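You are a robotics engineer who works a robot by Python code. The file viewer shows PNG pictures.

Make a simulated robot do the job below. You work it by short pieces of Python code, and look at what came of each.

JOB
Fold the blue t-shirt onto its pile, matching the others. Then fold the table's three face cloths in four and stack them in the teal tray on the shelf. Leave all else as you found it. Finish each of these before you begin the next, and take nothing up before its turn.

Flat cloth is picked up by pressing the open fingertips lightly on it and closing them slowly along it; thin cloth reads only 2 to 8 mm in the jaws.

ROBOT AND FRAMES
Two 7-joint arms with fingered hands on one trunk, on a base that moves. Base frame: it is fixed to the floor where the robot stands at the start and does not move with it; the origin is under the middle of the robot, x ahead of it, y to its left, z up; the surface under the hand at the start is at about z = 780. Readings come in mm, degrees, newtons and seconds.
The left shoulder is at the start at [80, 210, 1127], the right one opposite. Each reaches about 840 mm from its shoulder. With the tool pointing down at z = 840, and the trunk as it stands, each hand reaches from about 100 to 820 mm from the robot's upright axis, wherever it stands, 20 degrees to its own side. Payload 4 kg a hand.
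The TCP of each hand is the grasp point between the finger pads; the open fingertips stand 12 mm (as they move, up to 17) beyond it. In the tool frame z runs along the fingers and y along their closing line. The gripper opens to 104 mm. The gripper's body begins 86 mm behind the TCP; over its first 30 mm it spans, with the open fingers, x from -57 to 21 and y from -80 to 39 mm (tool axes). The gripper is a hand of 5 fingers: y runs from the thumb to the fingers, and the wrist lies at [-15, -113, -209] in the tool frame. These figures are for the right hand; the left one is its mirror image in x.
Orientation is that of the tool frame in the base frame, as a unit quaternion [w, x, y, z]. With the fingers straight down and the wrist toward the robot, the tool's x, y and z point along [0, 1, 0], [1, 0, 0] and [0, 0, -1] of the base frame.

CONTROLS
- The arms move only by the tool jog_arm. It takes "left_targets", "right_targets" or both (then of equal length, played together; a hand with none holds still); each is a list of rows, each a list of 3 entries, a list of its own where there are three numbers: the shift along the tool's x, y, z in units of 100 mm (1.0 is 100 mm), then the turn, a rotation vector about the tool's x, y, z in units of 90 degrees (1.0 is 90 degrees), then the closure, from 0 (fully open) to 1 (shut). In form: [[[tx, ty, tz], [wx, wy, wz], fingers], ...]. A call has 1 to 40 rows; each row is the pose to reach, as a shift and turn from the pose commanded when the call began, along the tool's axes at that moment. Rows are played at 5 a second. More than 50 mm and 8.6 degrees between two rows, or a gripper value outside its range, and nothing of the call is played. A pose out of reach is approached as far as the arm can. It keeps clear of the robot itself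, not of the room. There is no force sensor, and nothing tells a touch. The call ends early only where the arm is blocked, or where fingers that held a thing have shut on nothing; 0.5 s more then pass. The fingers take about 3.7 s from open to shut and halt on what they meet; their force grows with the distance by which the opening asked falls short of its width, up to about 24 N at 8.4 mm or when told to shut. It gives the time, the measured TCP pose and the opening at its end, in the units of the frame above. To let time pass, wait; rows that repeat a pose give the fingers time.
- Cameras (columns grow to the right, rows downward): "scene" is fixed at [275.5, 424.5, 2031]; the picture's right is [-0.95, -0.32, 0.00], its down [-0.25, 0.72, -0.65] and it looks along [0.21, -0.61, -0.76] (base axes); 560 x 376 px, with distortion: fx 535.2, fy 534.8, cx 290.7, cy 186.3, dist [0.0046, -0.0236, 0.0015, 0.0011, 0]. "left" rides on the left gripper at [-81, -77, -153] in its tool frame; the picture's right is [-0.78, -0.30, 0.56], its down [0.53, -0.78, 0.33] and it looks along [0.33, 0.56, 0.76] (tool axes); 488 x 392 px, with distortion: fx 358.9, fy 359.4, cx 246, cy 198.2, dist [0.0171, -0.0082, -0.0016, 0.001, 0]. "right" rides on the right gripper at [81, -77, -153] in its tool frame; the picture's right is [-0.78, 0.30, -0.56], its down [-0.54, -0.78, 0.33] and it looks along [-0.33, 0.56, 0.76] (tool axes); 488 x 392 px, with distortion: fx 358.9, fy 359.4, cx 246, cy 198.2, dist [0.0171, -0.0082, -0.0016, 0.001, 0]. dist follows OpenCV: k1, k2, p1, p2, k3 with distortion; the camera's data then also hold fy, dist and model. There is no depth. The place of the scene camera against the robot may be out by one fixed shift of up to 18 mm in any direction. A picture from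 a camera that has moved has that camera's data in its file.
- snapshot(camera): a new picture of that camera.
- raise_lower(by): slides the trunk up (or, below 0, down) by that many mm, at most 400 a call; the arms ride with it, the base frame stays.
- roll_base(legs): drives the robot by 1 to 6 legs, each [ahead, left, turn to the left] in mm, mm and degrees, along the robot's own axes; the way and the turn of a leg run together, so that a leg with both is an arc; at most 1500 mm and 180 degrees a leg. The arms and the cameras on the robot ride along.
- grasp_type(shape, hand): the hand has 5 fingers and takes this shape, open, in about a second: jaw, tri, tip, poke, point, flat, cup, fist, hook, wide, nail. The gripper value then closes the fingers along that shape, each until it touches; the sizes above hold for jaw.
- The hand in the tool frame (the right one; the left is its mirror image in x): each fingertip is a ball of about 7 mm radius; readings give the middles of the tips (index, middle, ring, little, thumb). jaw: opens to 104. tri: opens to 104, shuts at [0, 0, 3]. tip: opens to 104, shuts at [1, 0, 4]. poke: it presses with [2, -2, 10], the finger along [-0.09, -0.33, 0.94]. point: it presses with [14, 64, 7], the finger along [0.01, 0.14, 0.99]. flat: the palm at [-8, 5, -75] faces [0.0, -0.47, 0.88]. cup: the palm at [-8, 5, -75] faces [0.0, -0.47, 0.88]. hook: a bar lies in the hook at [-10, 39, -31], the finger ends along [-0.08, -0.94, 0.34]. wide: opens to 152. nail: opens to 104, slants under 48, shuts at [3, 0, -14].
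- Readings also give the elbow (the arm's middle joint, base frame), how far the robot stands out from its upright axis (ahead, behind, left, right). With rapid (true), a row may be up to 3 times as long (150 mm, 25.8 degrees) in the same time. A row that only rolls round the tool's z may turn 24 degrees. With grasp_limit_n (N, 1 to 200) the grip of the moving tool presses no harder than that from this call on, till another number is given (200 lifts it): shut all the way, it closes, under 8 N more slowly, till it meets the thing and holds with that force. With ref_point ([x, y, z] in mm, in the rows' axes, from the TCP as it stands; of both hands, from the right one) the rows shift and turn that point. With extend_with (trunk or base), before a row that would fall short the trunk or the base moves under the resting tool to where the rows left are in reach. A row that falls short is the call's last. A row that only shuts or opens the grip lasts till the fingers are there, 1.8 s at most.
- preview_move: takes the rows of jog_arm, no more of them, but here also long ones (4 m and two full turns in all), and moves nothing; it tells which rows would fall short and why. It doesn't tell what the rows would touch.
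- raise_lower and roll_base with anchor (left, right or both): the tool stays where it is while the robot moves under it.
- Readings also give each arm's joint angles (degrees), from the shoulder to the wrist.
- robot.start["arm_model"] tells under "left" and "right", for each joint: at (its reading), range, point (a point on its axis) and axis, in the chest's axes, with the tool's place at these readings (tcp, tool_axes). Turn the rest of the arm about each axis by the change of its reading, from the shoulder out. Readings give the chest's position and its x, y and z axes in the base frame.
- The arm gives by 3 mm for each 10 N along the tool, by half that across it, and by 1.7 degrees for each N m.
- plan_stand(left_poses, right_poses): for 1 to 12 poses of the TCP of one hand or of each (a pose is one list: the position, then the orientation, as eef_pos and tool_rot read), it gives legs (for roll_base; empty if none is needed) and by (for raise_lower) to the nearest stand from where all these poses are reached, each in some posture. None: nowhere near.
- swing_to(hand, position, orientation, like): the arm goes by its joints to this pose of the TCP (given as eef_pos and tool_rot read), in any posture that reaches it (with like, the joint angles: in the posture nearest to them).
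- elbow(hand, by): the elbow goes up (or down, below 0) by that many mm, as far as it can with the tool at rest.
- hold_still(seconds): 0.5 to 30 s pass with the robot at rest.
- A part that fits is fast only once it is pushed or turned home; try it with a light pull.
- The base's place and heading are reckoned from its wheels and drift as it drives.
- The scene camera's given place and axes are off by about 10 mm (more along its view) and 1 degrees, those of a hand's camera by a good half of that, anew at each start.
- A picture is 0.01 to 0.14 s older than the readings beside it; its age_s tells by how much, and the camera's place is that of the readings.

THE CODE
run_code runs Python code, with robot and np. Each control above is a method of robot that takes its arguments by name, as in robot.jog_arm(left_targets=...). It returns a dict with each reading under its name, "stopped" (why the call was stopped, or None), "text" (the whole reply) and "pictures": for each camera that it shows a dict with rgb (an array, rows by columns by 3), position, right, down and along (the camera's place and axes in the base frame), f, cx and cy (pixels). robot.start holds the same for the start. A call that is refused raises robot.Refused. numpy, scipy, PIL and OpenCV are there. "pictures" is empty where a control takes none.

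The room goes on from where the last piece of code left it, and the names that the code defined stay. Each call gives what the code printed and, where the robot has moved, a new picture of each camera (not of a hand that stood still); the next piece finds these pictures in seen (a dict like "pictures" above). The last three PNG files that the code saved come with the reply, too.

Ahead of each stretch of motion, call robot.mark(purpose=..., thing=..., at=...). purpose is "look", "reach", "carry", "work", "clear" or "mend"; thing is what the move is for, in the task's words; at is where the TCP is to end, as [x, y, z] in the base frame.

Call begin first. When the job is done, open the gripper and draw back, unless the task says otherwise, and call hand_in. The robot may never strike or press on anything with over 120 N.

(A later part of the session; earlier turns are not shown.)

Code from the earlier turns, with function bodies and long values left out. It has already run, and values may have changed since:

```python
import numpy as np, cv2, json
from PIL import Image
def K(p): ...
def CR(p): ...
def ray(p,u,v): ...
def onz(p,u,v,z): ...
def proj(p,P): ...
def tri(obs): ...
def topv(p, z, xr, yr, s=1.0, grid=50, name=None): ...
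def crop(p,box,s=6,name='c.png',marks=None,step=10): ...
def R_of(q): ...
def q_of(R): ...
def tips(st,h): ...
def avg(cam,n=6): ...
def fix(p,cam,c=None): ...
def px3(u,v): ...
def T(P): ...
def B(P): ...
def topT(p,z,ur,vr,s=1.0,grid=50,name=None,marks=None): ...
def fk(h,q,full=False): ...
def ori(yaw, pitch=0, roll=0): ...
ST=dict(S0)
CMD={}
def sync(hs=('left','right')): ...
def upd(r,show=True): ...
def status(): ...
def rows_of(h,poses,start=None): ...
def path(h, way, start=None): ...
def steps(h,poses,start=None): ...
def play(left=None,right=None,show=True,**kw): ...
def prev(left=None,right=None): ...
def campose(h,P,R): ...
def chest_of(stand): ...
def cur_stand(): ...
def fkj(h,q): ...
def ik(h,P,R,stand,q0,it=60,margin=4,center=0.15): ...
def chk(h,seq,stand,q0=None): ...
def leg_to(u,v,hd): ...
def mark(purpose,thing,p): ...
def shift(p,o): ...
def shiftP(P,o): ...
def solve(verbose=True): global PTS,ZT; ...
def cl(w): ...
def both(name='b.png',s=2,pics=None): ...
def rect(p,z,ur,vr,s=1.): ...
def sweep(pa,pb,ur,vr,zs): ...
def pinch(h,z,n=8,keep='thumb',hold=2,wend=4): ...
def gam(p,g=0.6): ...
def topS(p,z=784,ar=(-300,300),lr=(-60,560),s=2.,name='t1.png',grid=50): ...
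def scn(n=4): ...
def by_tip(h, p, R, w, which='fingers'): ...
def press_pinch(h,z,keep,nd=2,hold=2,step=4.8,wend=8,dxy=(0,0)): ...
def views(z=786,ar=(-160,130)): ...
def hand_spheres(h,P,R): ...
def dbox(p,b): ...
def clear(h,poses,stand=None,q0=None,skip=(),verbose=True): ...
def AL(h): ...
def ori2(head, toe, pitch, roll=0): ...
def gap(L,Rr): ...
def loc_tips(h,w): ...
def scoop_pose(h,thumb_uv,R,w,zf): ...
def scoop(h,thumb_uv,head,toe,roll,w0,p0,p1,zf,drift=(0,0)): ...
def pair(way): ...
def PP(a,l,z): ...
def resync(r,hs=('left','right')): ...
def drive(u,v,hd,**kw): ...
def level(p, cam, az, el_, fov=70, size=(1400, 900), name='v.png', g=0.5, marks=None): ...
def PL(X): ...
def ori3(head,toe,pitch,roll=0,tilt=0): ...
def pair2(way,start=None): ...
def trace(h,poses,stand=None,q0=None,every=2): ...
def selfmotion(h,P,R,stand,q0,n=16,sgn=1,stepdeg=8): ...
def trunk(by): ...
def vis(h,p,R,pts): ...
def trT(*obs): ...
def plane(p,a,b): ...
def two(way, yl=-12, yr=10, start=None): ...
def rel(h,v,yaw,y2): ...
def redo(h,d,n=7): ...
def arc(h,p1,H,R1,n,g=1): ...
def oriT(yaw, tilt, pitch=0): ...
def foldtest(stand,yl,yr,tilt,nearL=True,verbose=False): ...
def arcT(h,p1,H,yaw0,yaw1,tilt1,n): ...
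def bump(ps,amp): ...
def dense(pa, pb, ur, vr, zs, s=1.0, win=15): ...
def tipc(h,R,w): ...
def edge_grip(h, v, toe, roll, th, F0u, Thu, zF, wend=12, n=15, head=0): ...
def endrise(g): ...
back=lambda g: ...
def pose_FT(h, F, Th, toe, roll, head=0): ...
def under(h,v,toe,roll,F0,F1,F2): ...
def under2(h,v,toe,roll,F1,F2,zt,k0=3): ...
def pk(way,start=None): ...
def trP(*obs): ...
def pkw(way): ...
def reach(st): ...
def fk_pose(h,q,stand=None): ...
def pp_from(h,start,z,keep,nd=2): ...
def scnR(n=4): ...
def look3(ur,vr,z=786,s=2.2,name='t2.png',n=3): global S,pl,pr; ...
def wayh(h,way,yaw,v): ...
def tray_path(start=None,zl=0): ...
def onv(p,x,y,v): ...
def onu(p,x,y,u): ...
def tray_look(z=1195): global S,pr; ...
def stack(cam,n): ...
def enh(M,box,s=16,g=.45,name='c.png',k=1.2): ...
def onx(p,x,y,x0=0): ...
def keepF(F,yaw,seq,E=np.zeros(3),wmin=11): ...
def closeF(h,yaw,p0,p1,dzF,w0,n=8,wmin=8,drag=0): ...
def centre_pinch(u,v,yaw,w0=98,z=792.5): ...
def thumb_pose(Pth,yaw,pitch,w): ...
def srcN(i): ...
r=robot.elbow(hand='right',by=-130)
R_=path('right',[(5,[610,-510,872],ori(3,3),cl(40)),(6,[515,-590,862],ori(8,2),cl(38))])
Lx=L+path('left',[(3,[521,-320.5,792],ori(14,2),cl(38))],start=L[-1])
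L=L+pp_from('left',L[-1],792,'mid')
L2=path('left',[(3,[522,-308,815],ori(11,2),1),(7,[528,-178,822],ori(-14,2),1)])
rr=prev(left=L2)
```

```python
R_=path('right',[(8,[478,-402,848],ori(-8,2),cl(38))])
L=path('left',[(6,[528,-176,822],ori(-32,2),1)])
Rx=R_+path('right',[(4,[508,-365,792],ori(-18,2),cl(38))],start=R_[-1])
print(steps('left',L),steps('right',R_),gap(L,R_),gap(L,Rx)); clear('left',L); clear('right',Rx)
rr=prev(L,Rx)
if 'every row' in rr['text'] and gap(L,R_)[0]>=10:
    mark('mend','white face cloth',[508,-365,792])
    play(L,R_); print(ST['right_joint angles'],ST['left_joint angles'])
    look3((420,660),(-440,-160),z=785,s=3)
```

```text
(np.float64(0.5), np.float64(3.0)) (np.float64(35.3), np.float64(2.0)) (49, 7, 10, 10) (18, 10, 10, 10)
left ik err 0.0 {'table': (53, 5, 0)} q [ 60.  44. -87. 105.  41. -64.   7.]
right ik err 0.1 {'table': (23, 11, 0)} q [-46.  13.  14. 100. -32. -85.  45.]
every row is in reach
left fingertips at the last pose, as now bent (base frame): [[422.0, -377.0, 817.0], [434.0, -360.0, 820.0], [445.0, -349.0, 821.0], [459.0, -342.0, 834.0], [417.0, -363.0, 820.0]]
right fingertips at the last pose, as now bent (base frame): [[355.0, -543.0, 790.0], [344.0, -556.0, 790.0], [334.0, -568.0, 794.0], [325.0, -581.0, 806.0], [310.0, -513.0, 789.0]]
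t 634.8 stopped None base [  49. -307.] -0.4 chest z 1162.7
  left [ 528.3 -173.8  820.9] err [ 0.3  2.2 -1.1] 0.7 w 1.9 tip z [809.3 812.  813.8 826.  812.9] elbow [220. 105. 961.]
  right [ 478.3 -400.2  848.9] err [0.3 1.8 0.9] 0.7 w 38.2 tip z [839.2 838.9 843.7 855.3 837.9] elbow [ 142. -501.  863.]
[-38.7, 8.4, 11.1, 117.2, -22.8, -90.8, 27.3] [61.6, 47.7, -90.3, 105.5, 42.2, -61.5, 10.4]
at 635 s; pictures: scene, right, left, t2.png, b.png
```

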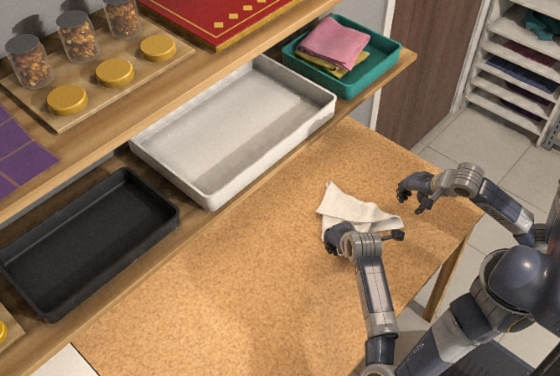

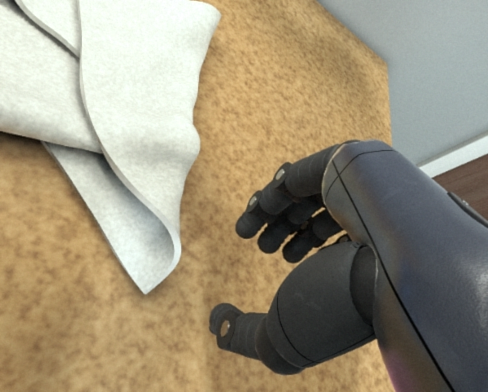

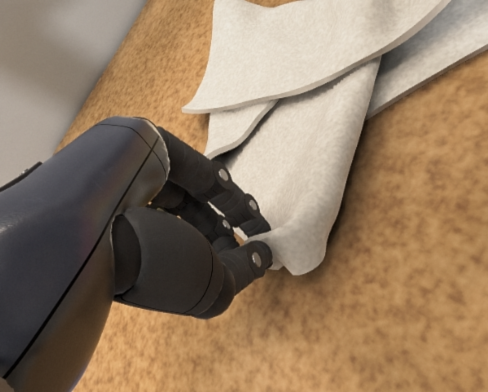

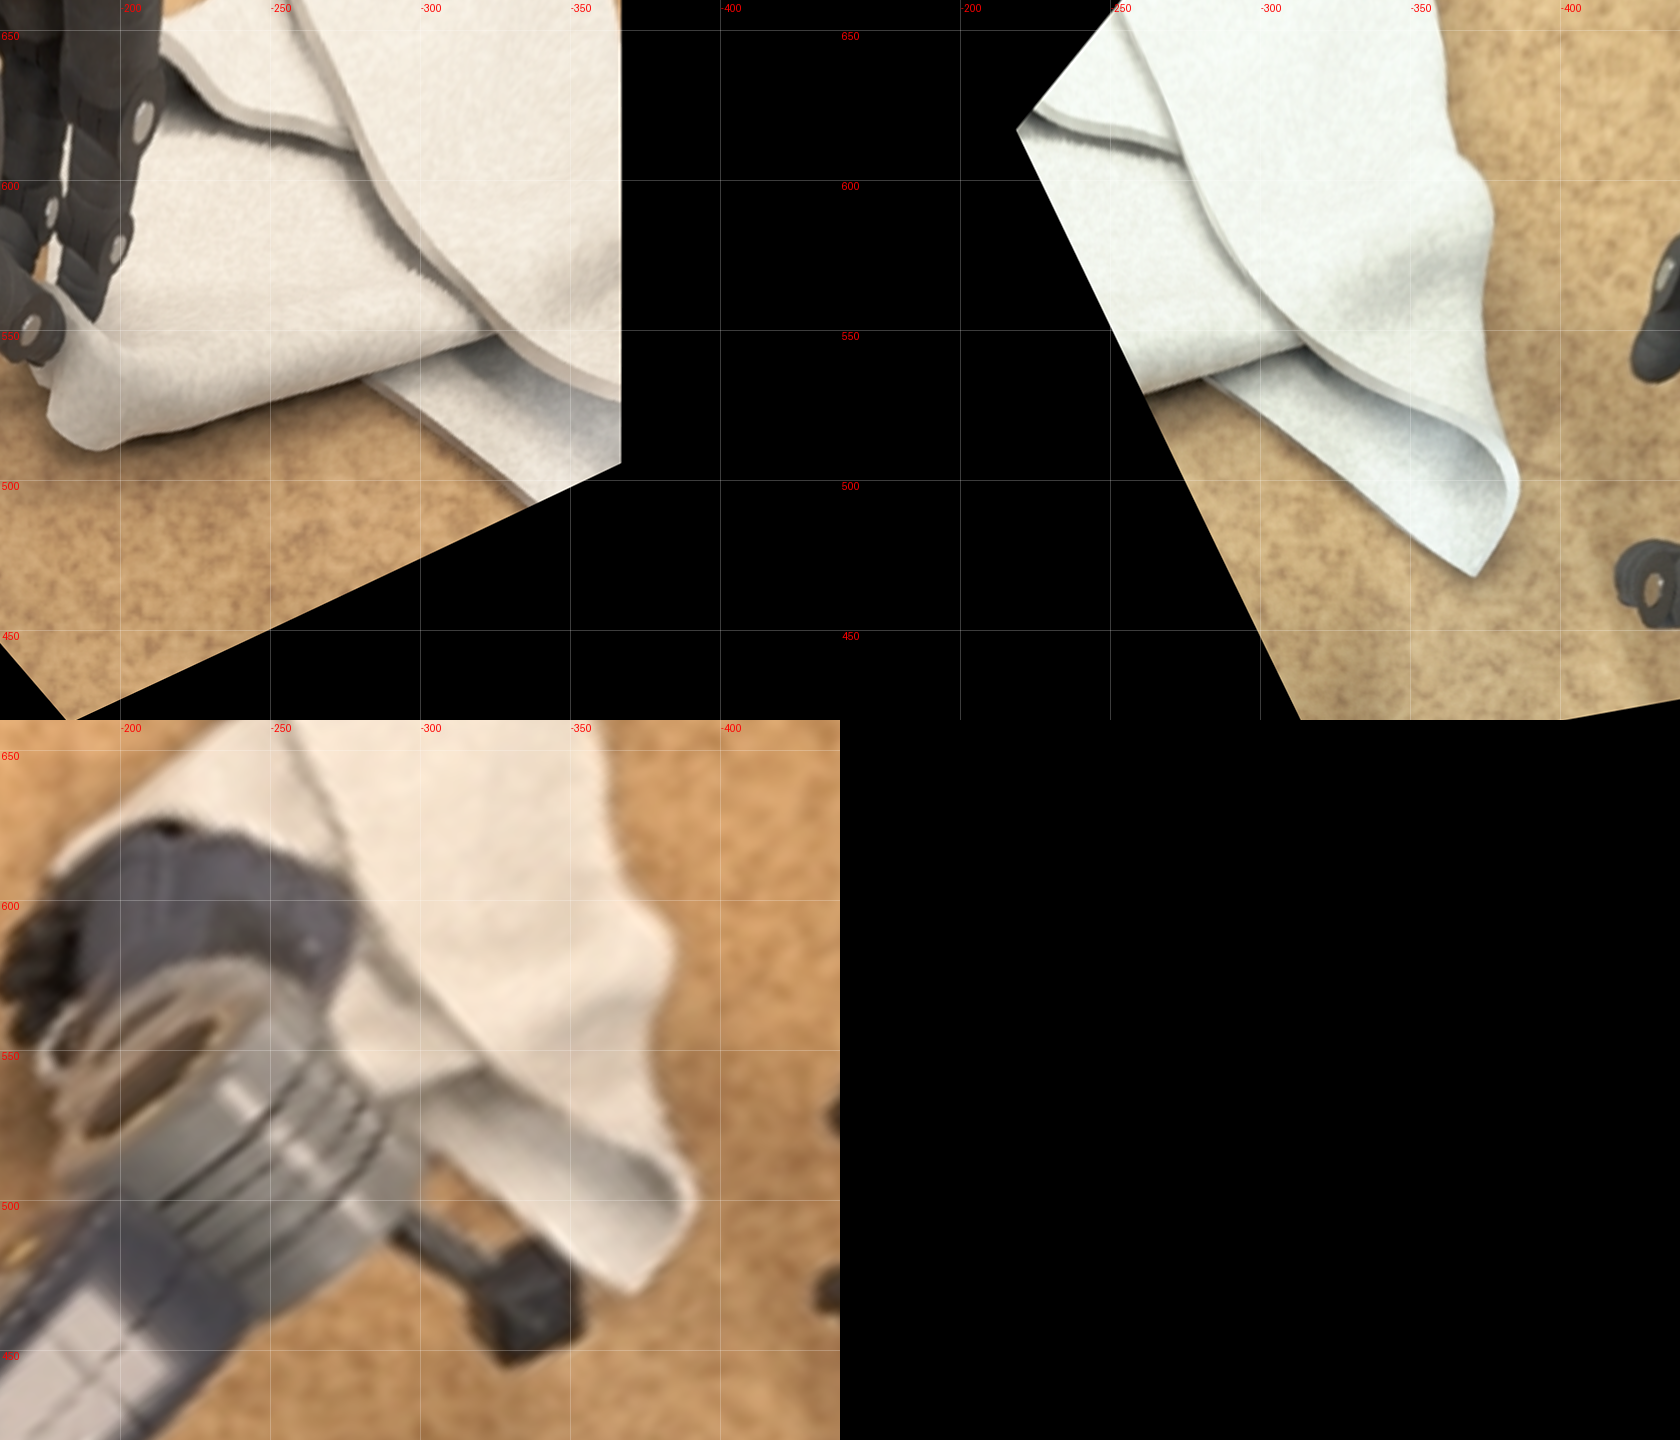

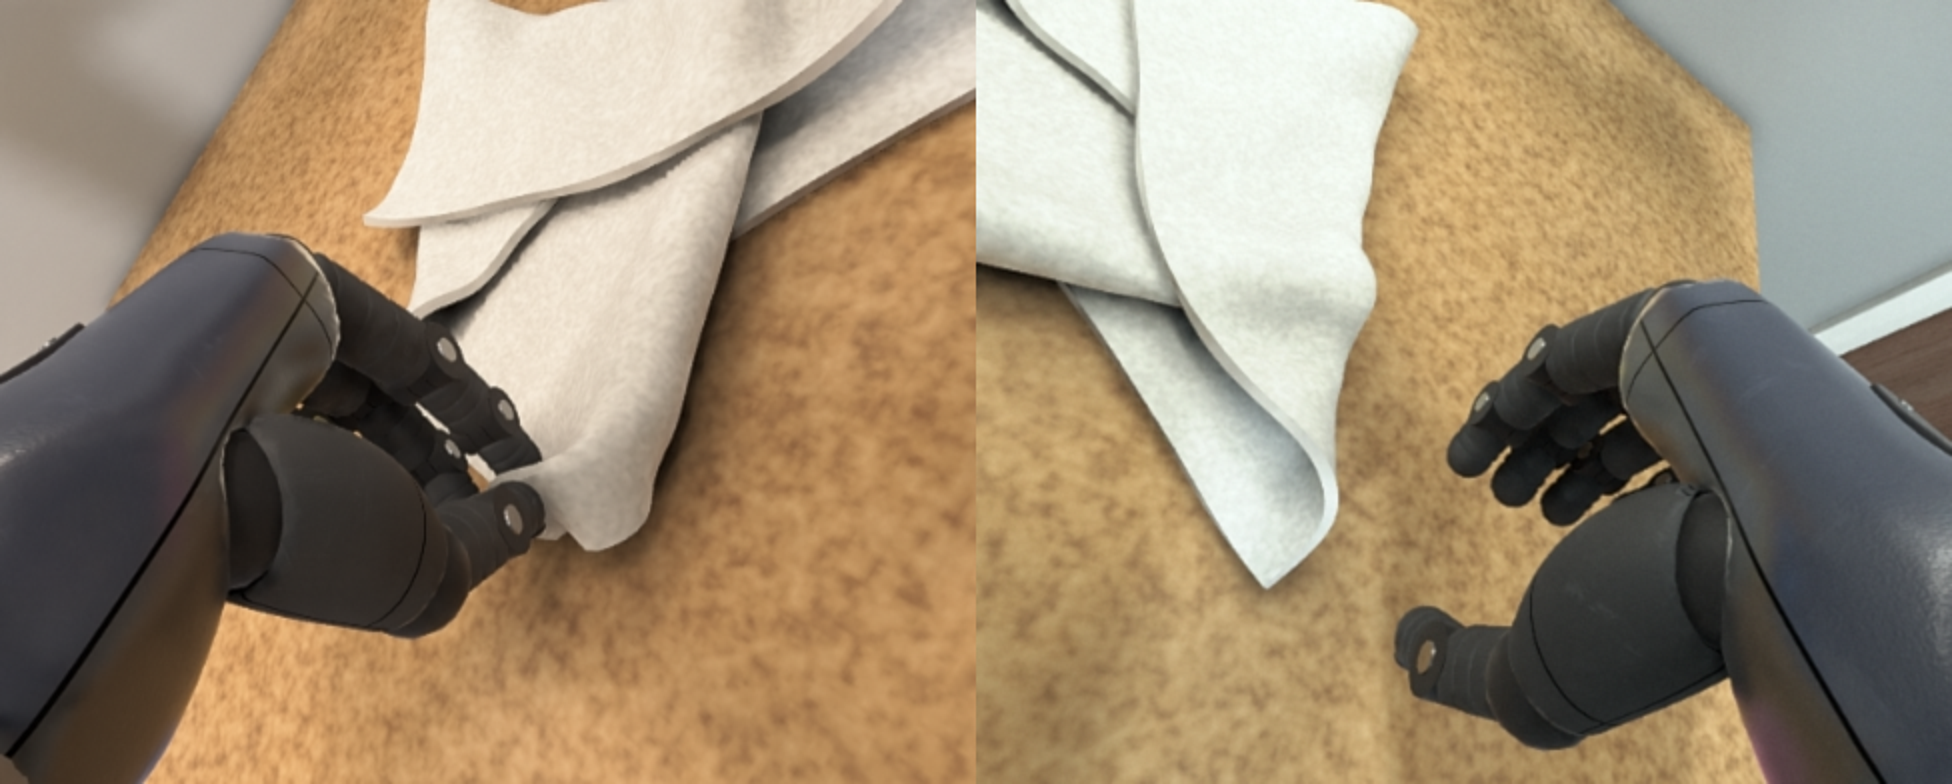

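```python
pr=fix(avg('right',8),'right'); pl=fix(avg('left',8),'left'); S=scnR(16)
ims=[]
for z in (785,800,810):
    A=topT(gam(pr,1.6),z,(450,560),(-410,-290),s=5); Bq=topT(gam(pl,1.6),z,(450,560),(-410,-290),s=5); C=topT(gam(S,1.6),z,(450,560),(-410,-290),s=5)
    ims.append((A,Bq,C))
I=Image.new('RGB',(A.width*3,A.height*3))
for i,row in enumerate(ims):
    for j,a in enumerate(row): I.paste(a,(j*A.width,i*A.height))
I.save('t2.png')
print(T(pr['position']),T(pl['position']),T(S['position']))
```

```text
[ 408.07228851 -306.43842099 1003.37280209] [ 411.70533897 -196.98540367  974.98363483] [  94.14847067  504.05024437 2038.38677933]
at 635 s; pictures: t2.png
```

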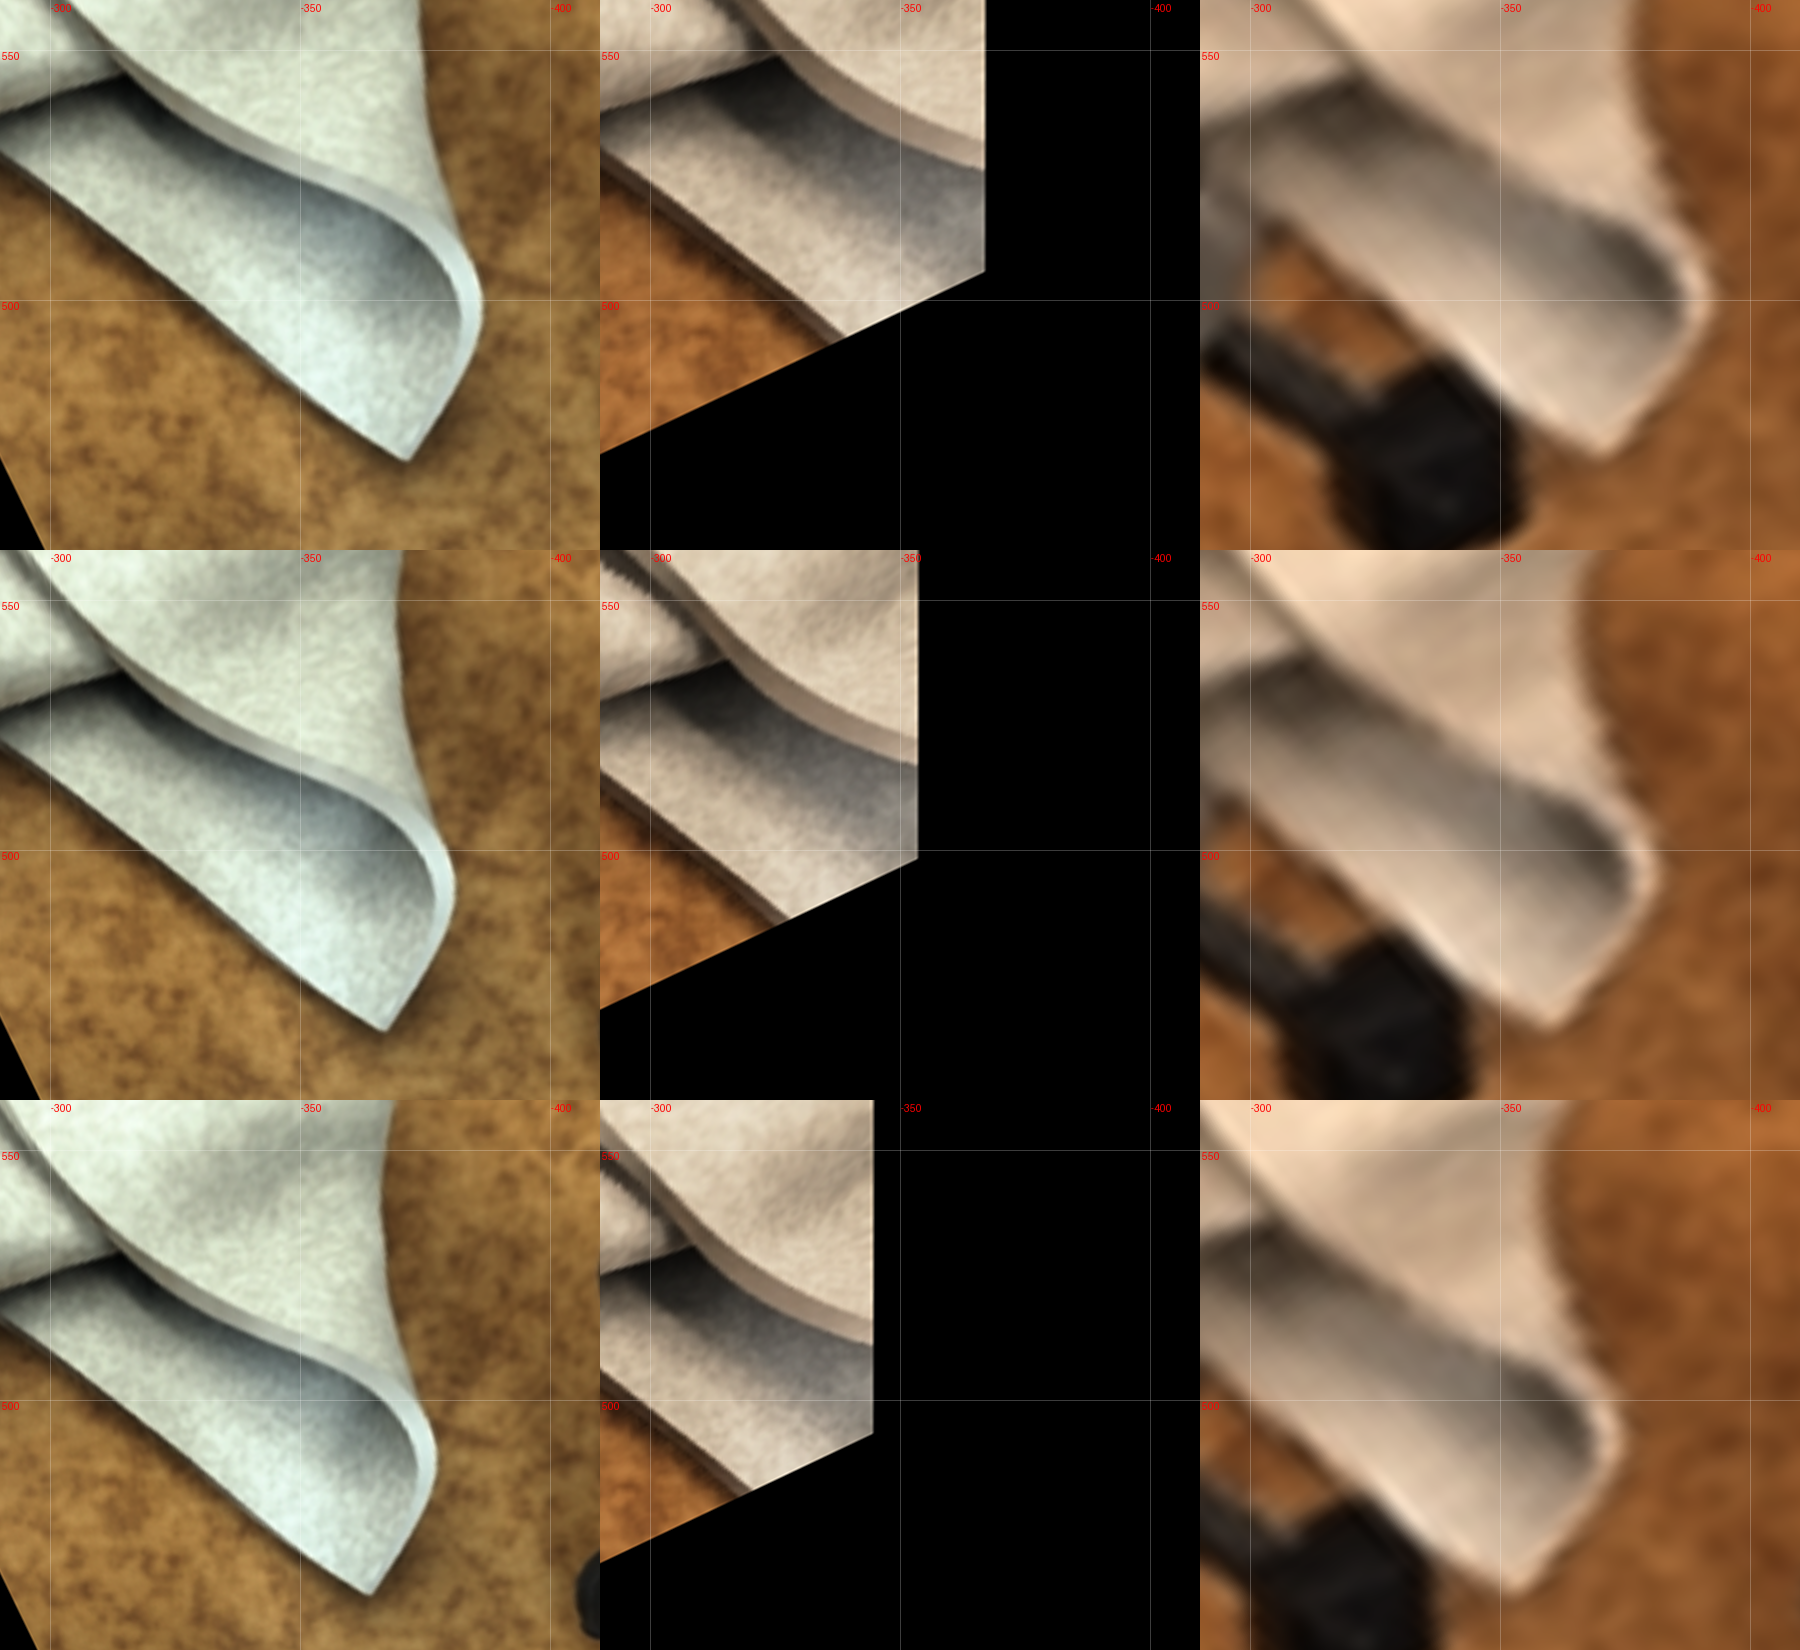

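```python
YQ=-25
def tp_(n,th,pt,w,yaw=YQ): return (n,thumb_pose(th,yaw,pt,w),ori(yaw,pt),cl(w))
R_=path('right',[tp_(8,[473,-357.5,806],15,2),tp_(2,[475.5,-358.7,795],15,2),tp_(3,[481.4,-361.4,788.8],15,2)])
L=path('left',[(6,[528,-174,822],ori(-46,2),1)])
D=path('right',[tp_(2,[481.4,-361.4,788.8],11,12),tp_(5,[481.4,-361.4,788.8],6,36)],start=R_[-1])
print(steps('left',L),steps('right',R_),gap(L,R_),gap(L[-1:],D)); clear('left',L); clear('right',R_+D)
rr=prev(L,R_+D)
```

```text
(np.float64(0.5), np.float64(2.3)) (np.float64(9.7), np.float64(2.7)) (14, 7, 10, 10) (29, 0, 10, 10)
left ik err 0.0 {'table': (53, 5, 0)} q [ 60.  48. -86. 100.  57. -62. -12.]
right ik err 0.1 {'table': (28, 19, 0)} q [-52.  12.  16.  99. -39. -86.  54.]
every row is in reach
left fingertips at the last pose, as now bent (base frame): [[420.0, -374.0, 817.0], [435.0, -362.0, 820.0], [449.0, -353.0, 821.0], [464.0, -348.0, 833.0], [418.0, -361.0, 820.0]]
right fingertips at the last pose, as now bent (base frame): [[346.0, -550.0, 794.0], [334.0, -562.0, 794.0], [322.0, -573.0, 798.0], [312.0, -584.0, 810.0], [306.0, -515.0, 789.0]]
at 635 s; pictures: scene
```

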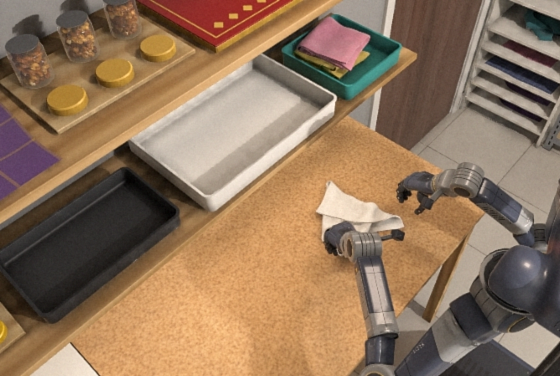

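```python
R_=path('right',[tp_(8,[473,-357.5,806],13,2),tp_(2,[475.5,-358.7,795],14,2),tp_(3,[481.4,-361.4,788.8],14,2)])
L=path('left',[(6,[528,-174,822],ori(-56,0),1)])
print(steps('left',L),steps('right',R_),gap(L,R_)); clear('left',L)
rr=prev(L,R_)
if 'every row' in rr['text'] and gap(L,R_)[0]>=18:
    mark('mend','white face cloth',T(R_[-1][0]))
    play(L,R_)
    look3((430,590),(-430,-270),z=785,s=5)
    crop(gam(pr,1.2),(140,170,320,340),7,'d.png')
```

```text
(np.float64(0.5), np.float64(4.0)) (np.float64(9.7), np.float64(2.5)) (31, 7, 10, 10)
left ik err 0.0 {'table': (51, 4, 0)} q [ 57.  52. -85.  96.  67. -64. -24.]
every row is in reach
left fingertips at the last pose, as now bent (base frame): [[417.0, -373.0, 816.0], [435.0, -364.0, 819.0], [450.0, -357.0, 821.0], [466.0, -356.0, 833.0], [418.0, -360.0, 820.0]]
right fingertips at the last pose, as now bent (base frame): [[335.0, -537.0, 797.0], [322.0, -549.0, 796.0], [310.0, -560.0, 800.0], [298.0, -569.0, 812.0], [295.0, -503.0, 784.0]]
t 637.9 stopped None base [  49. -307.] -0.4 chest z 1163.0
  left [ 528.8 -171.8  821.4] err [ 0.8  2.2 -0.6] 0.7 w 1.9 tip z [809.5 812.4 814.4 826.6 813.4] elbow [246. 122. 996.]
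  right [ 487.9 -363.1  795.3] err [0.  1.3 2.1] 0.5 w 0.0 tip z [784.6 784.1 787.9 799.6 783.7] elbow [ 135. -508.  863.]
at 638 s; pictures: scene, right, left, t2.png, b.png, d.png
```

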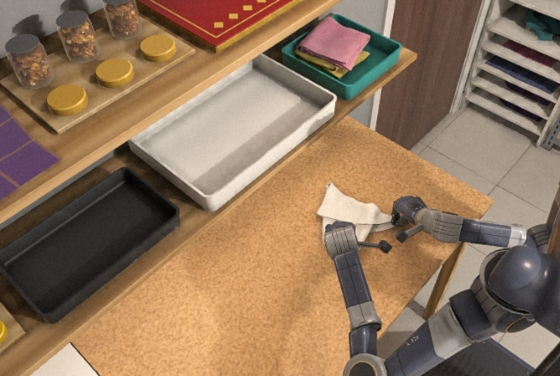

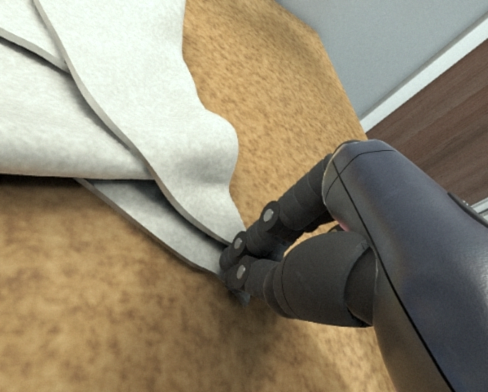

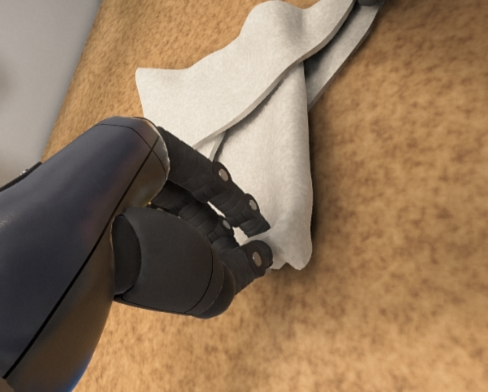

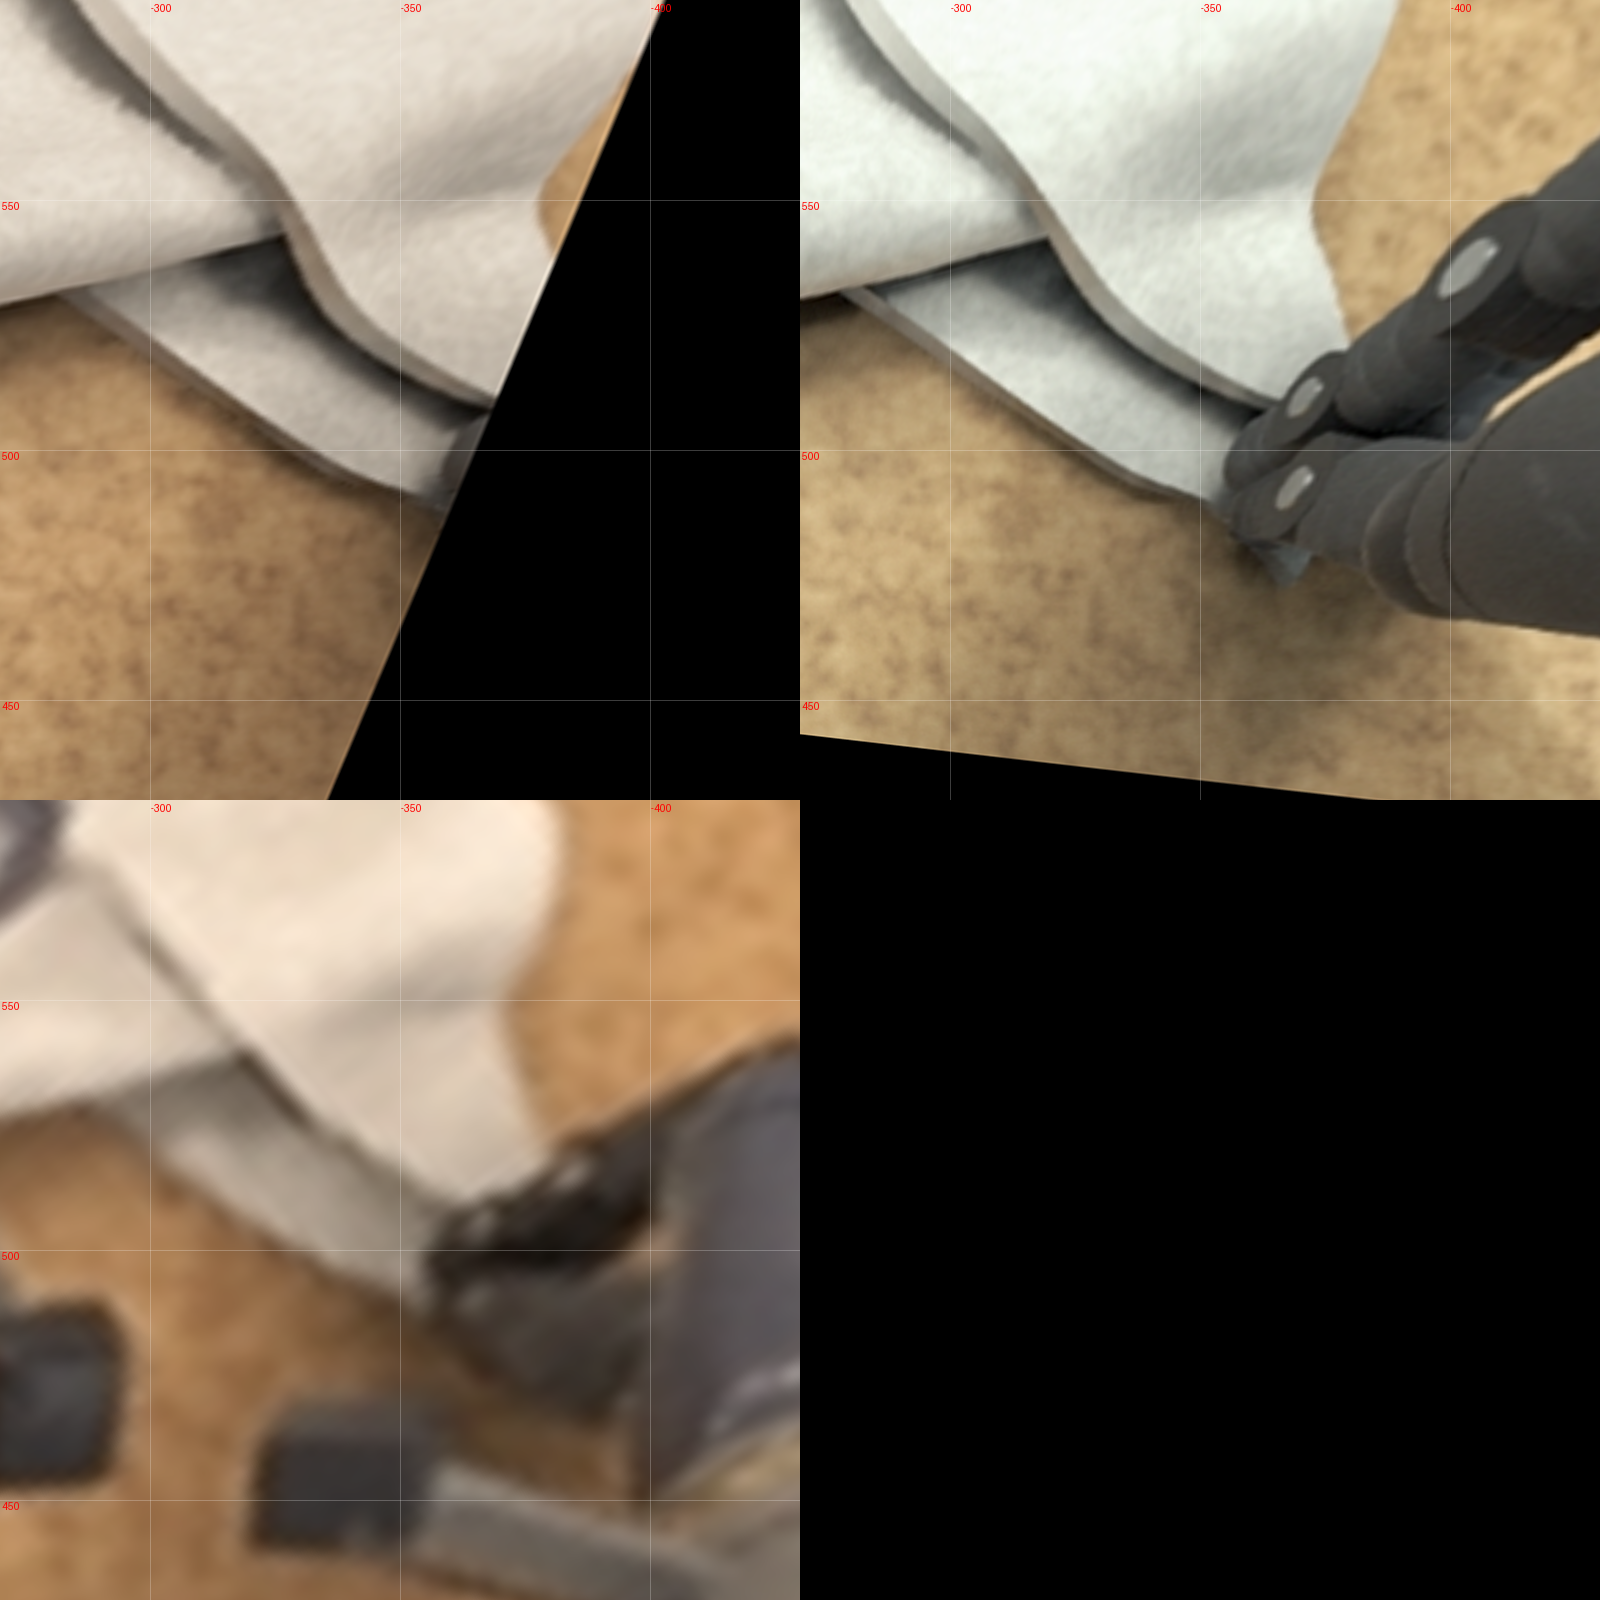

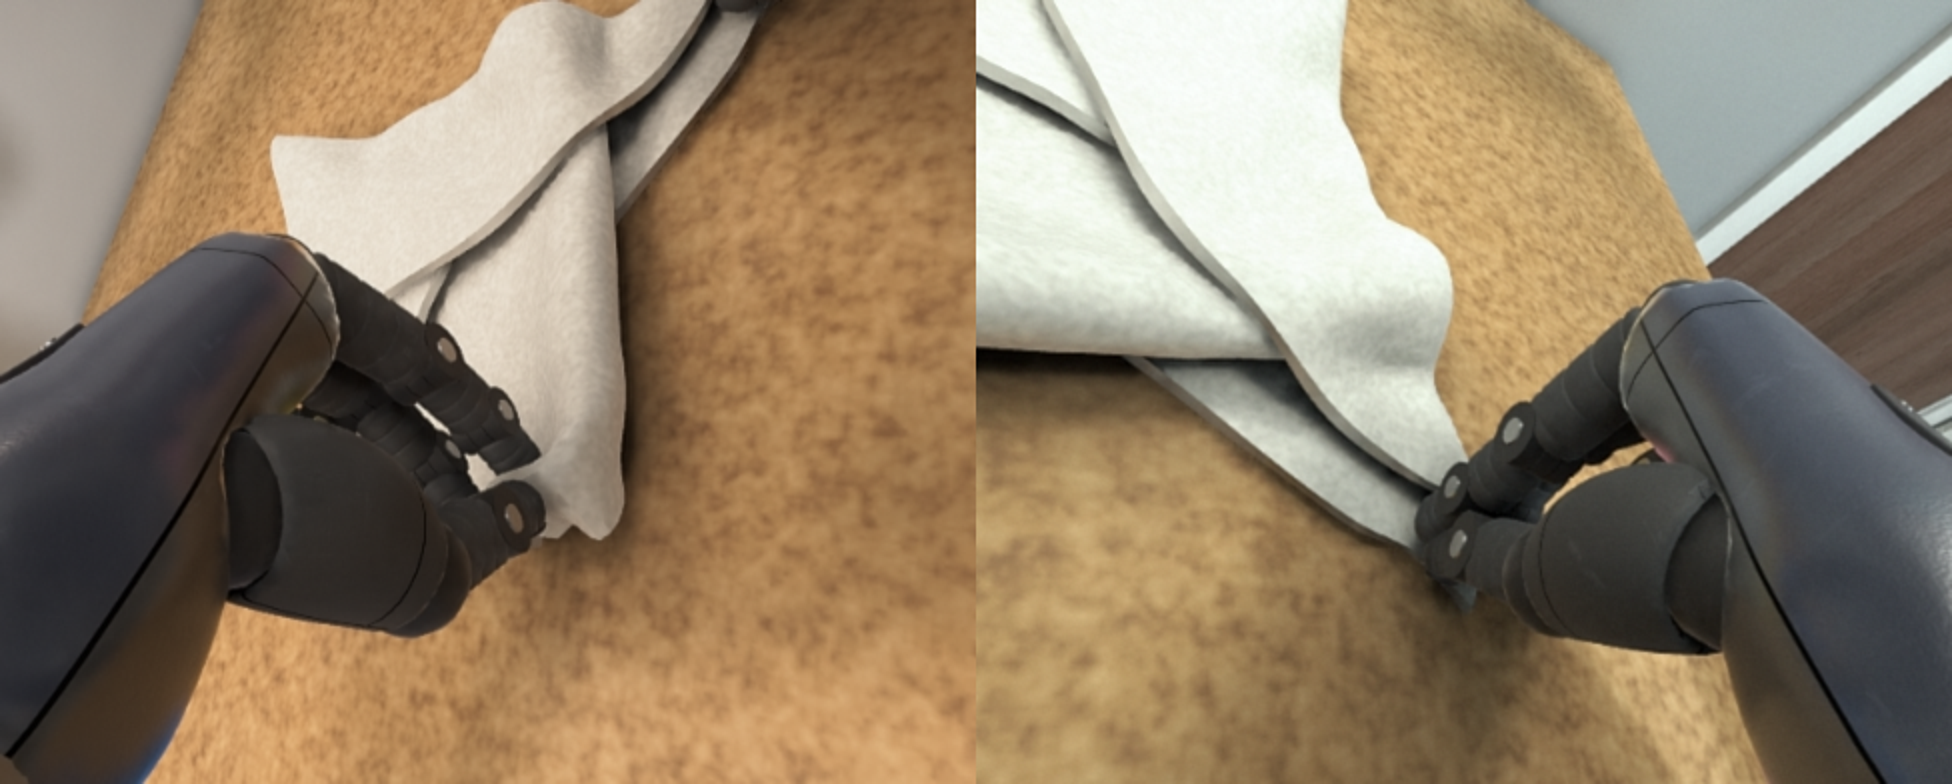

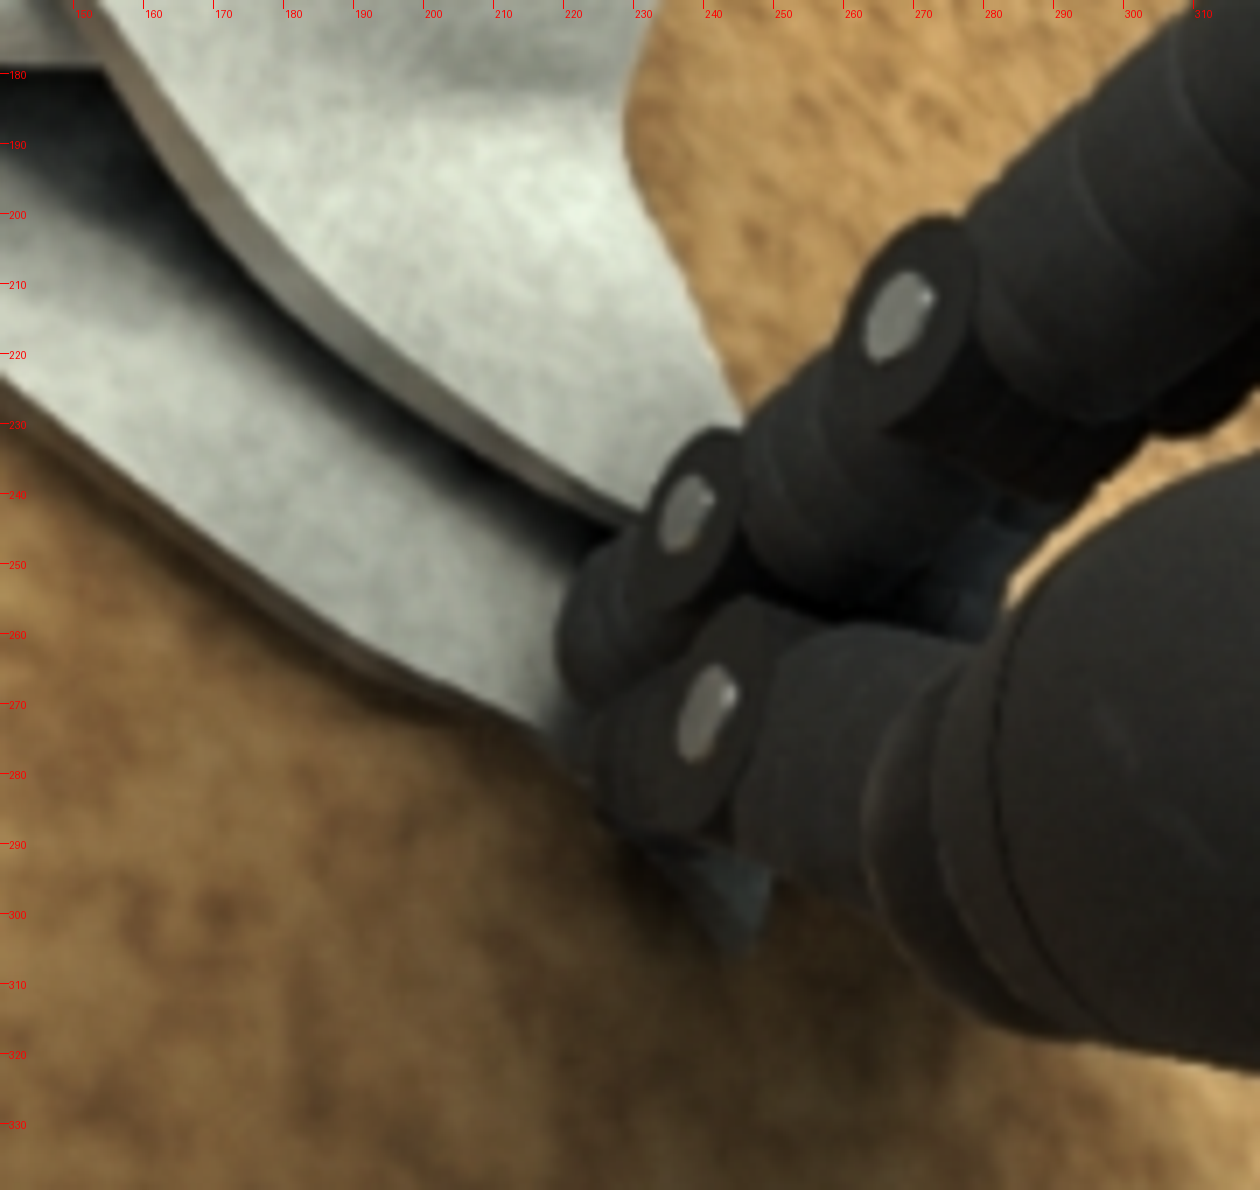

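```python
TH_=np.array([487.6,-364.3,788.8])
R_=path('right',[tp_(1,[481.4,-361.4,793.5],16,2),tp_(2,TH_+[0,0,4.7],17,2),tp_(2,TH_,17,2)])
D=path('right',[tp_(2,TH_,14,12),tp_(5,TH_,6,34),tp_(1,TH_,5.5,36)],start=R_[-1])
Lh=[(CMD['left'][0],CMD['left'][1],1)]
print(steps('right',R_+D),gap(Lh,R_+D))
mark('mend','white face cloth',T(D[-1][0]))
play(right=R_+D)
look3((430,590),(-430,-270),z=785,s=5)
crop(gam(pr,1.0),(140,170,320,340),7,'d.png')
```

```text
(np.float64(4.9), np.float64(2.0)) (41, 0, 10, 10)
t 641.0 stopped None base [  49. -307.] -0.3 chest z 1163.0
  left [ 528.7 -171.4  821.4] err [ 0.7  2.6 -0.6] 0.7 w 1.9 tip z [809.1 812.4 814.4 826.6 813.4] elbow [245. 123. 996.]
  right [ 510.2 -372.5  795.3] err [0.3 2.2 1.6] 0.7 w 36.4 tip z [787.1 786.4 788.8 802.7 781.9] elbow [ 157. -488.  866.]
at 641 s; pictures: scene, right, t2.png, b.png, d.png
```

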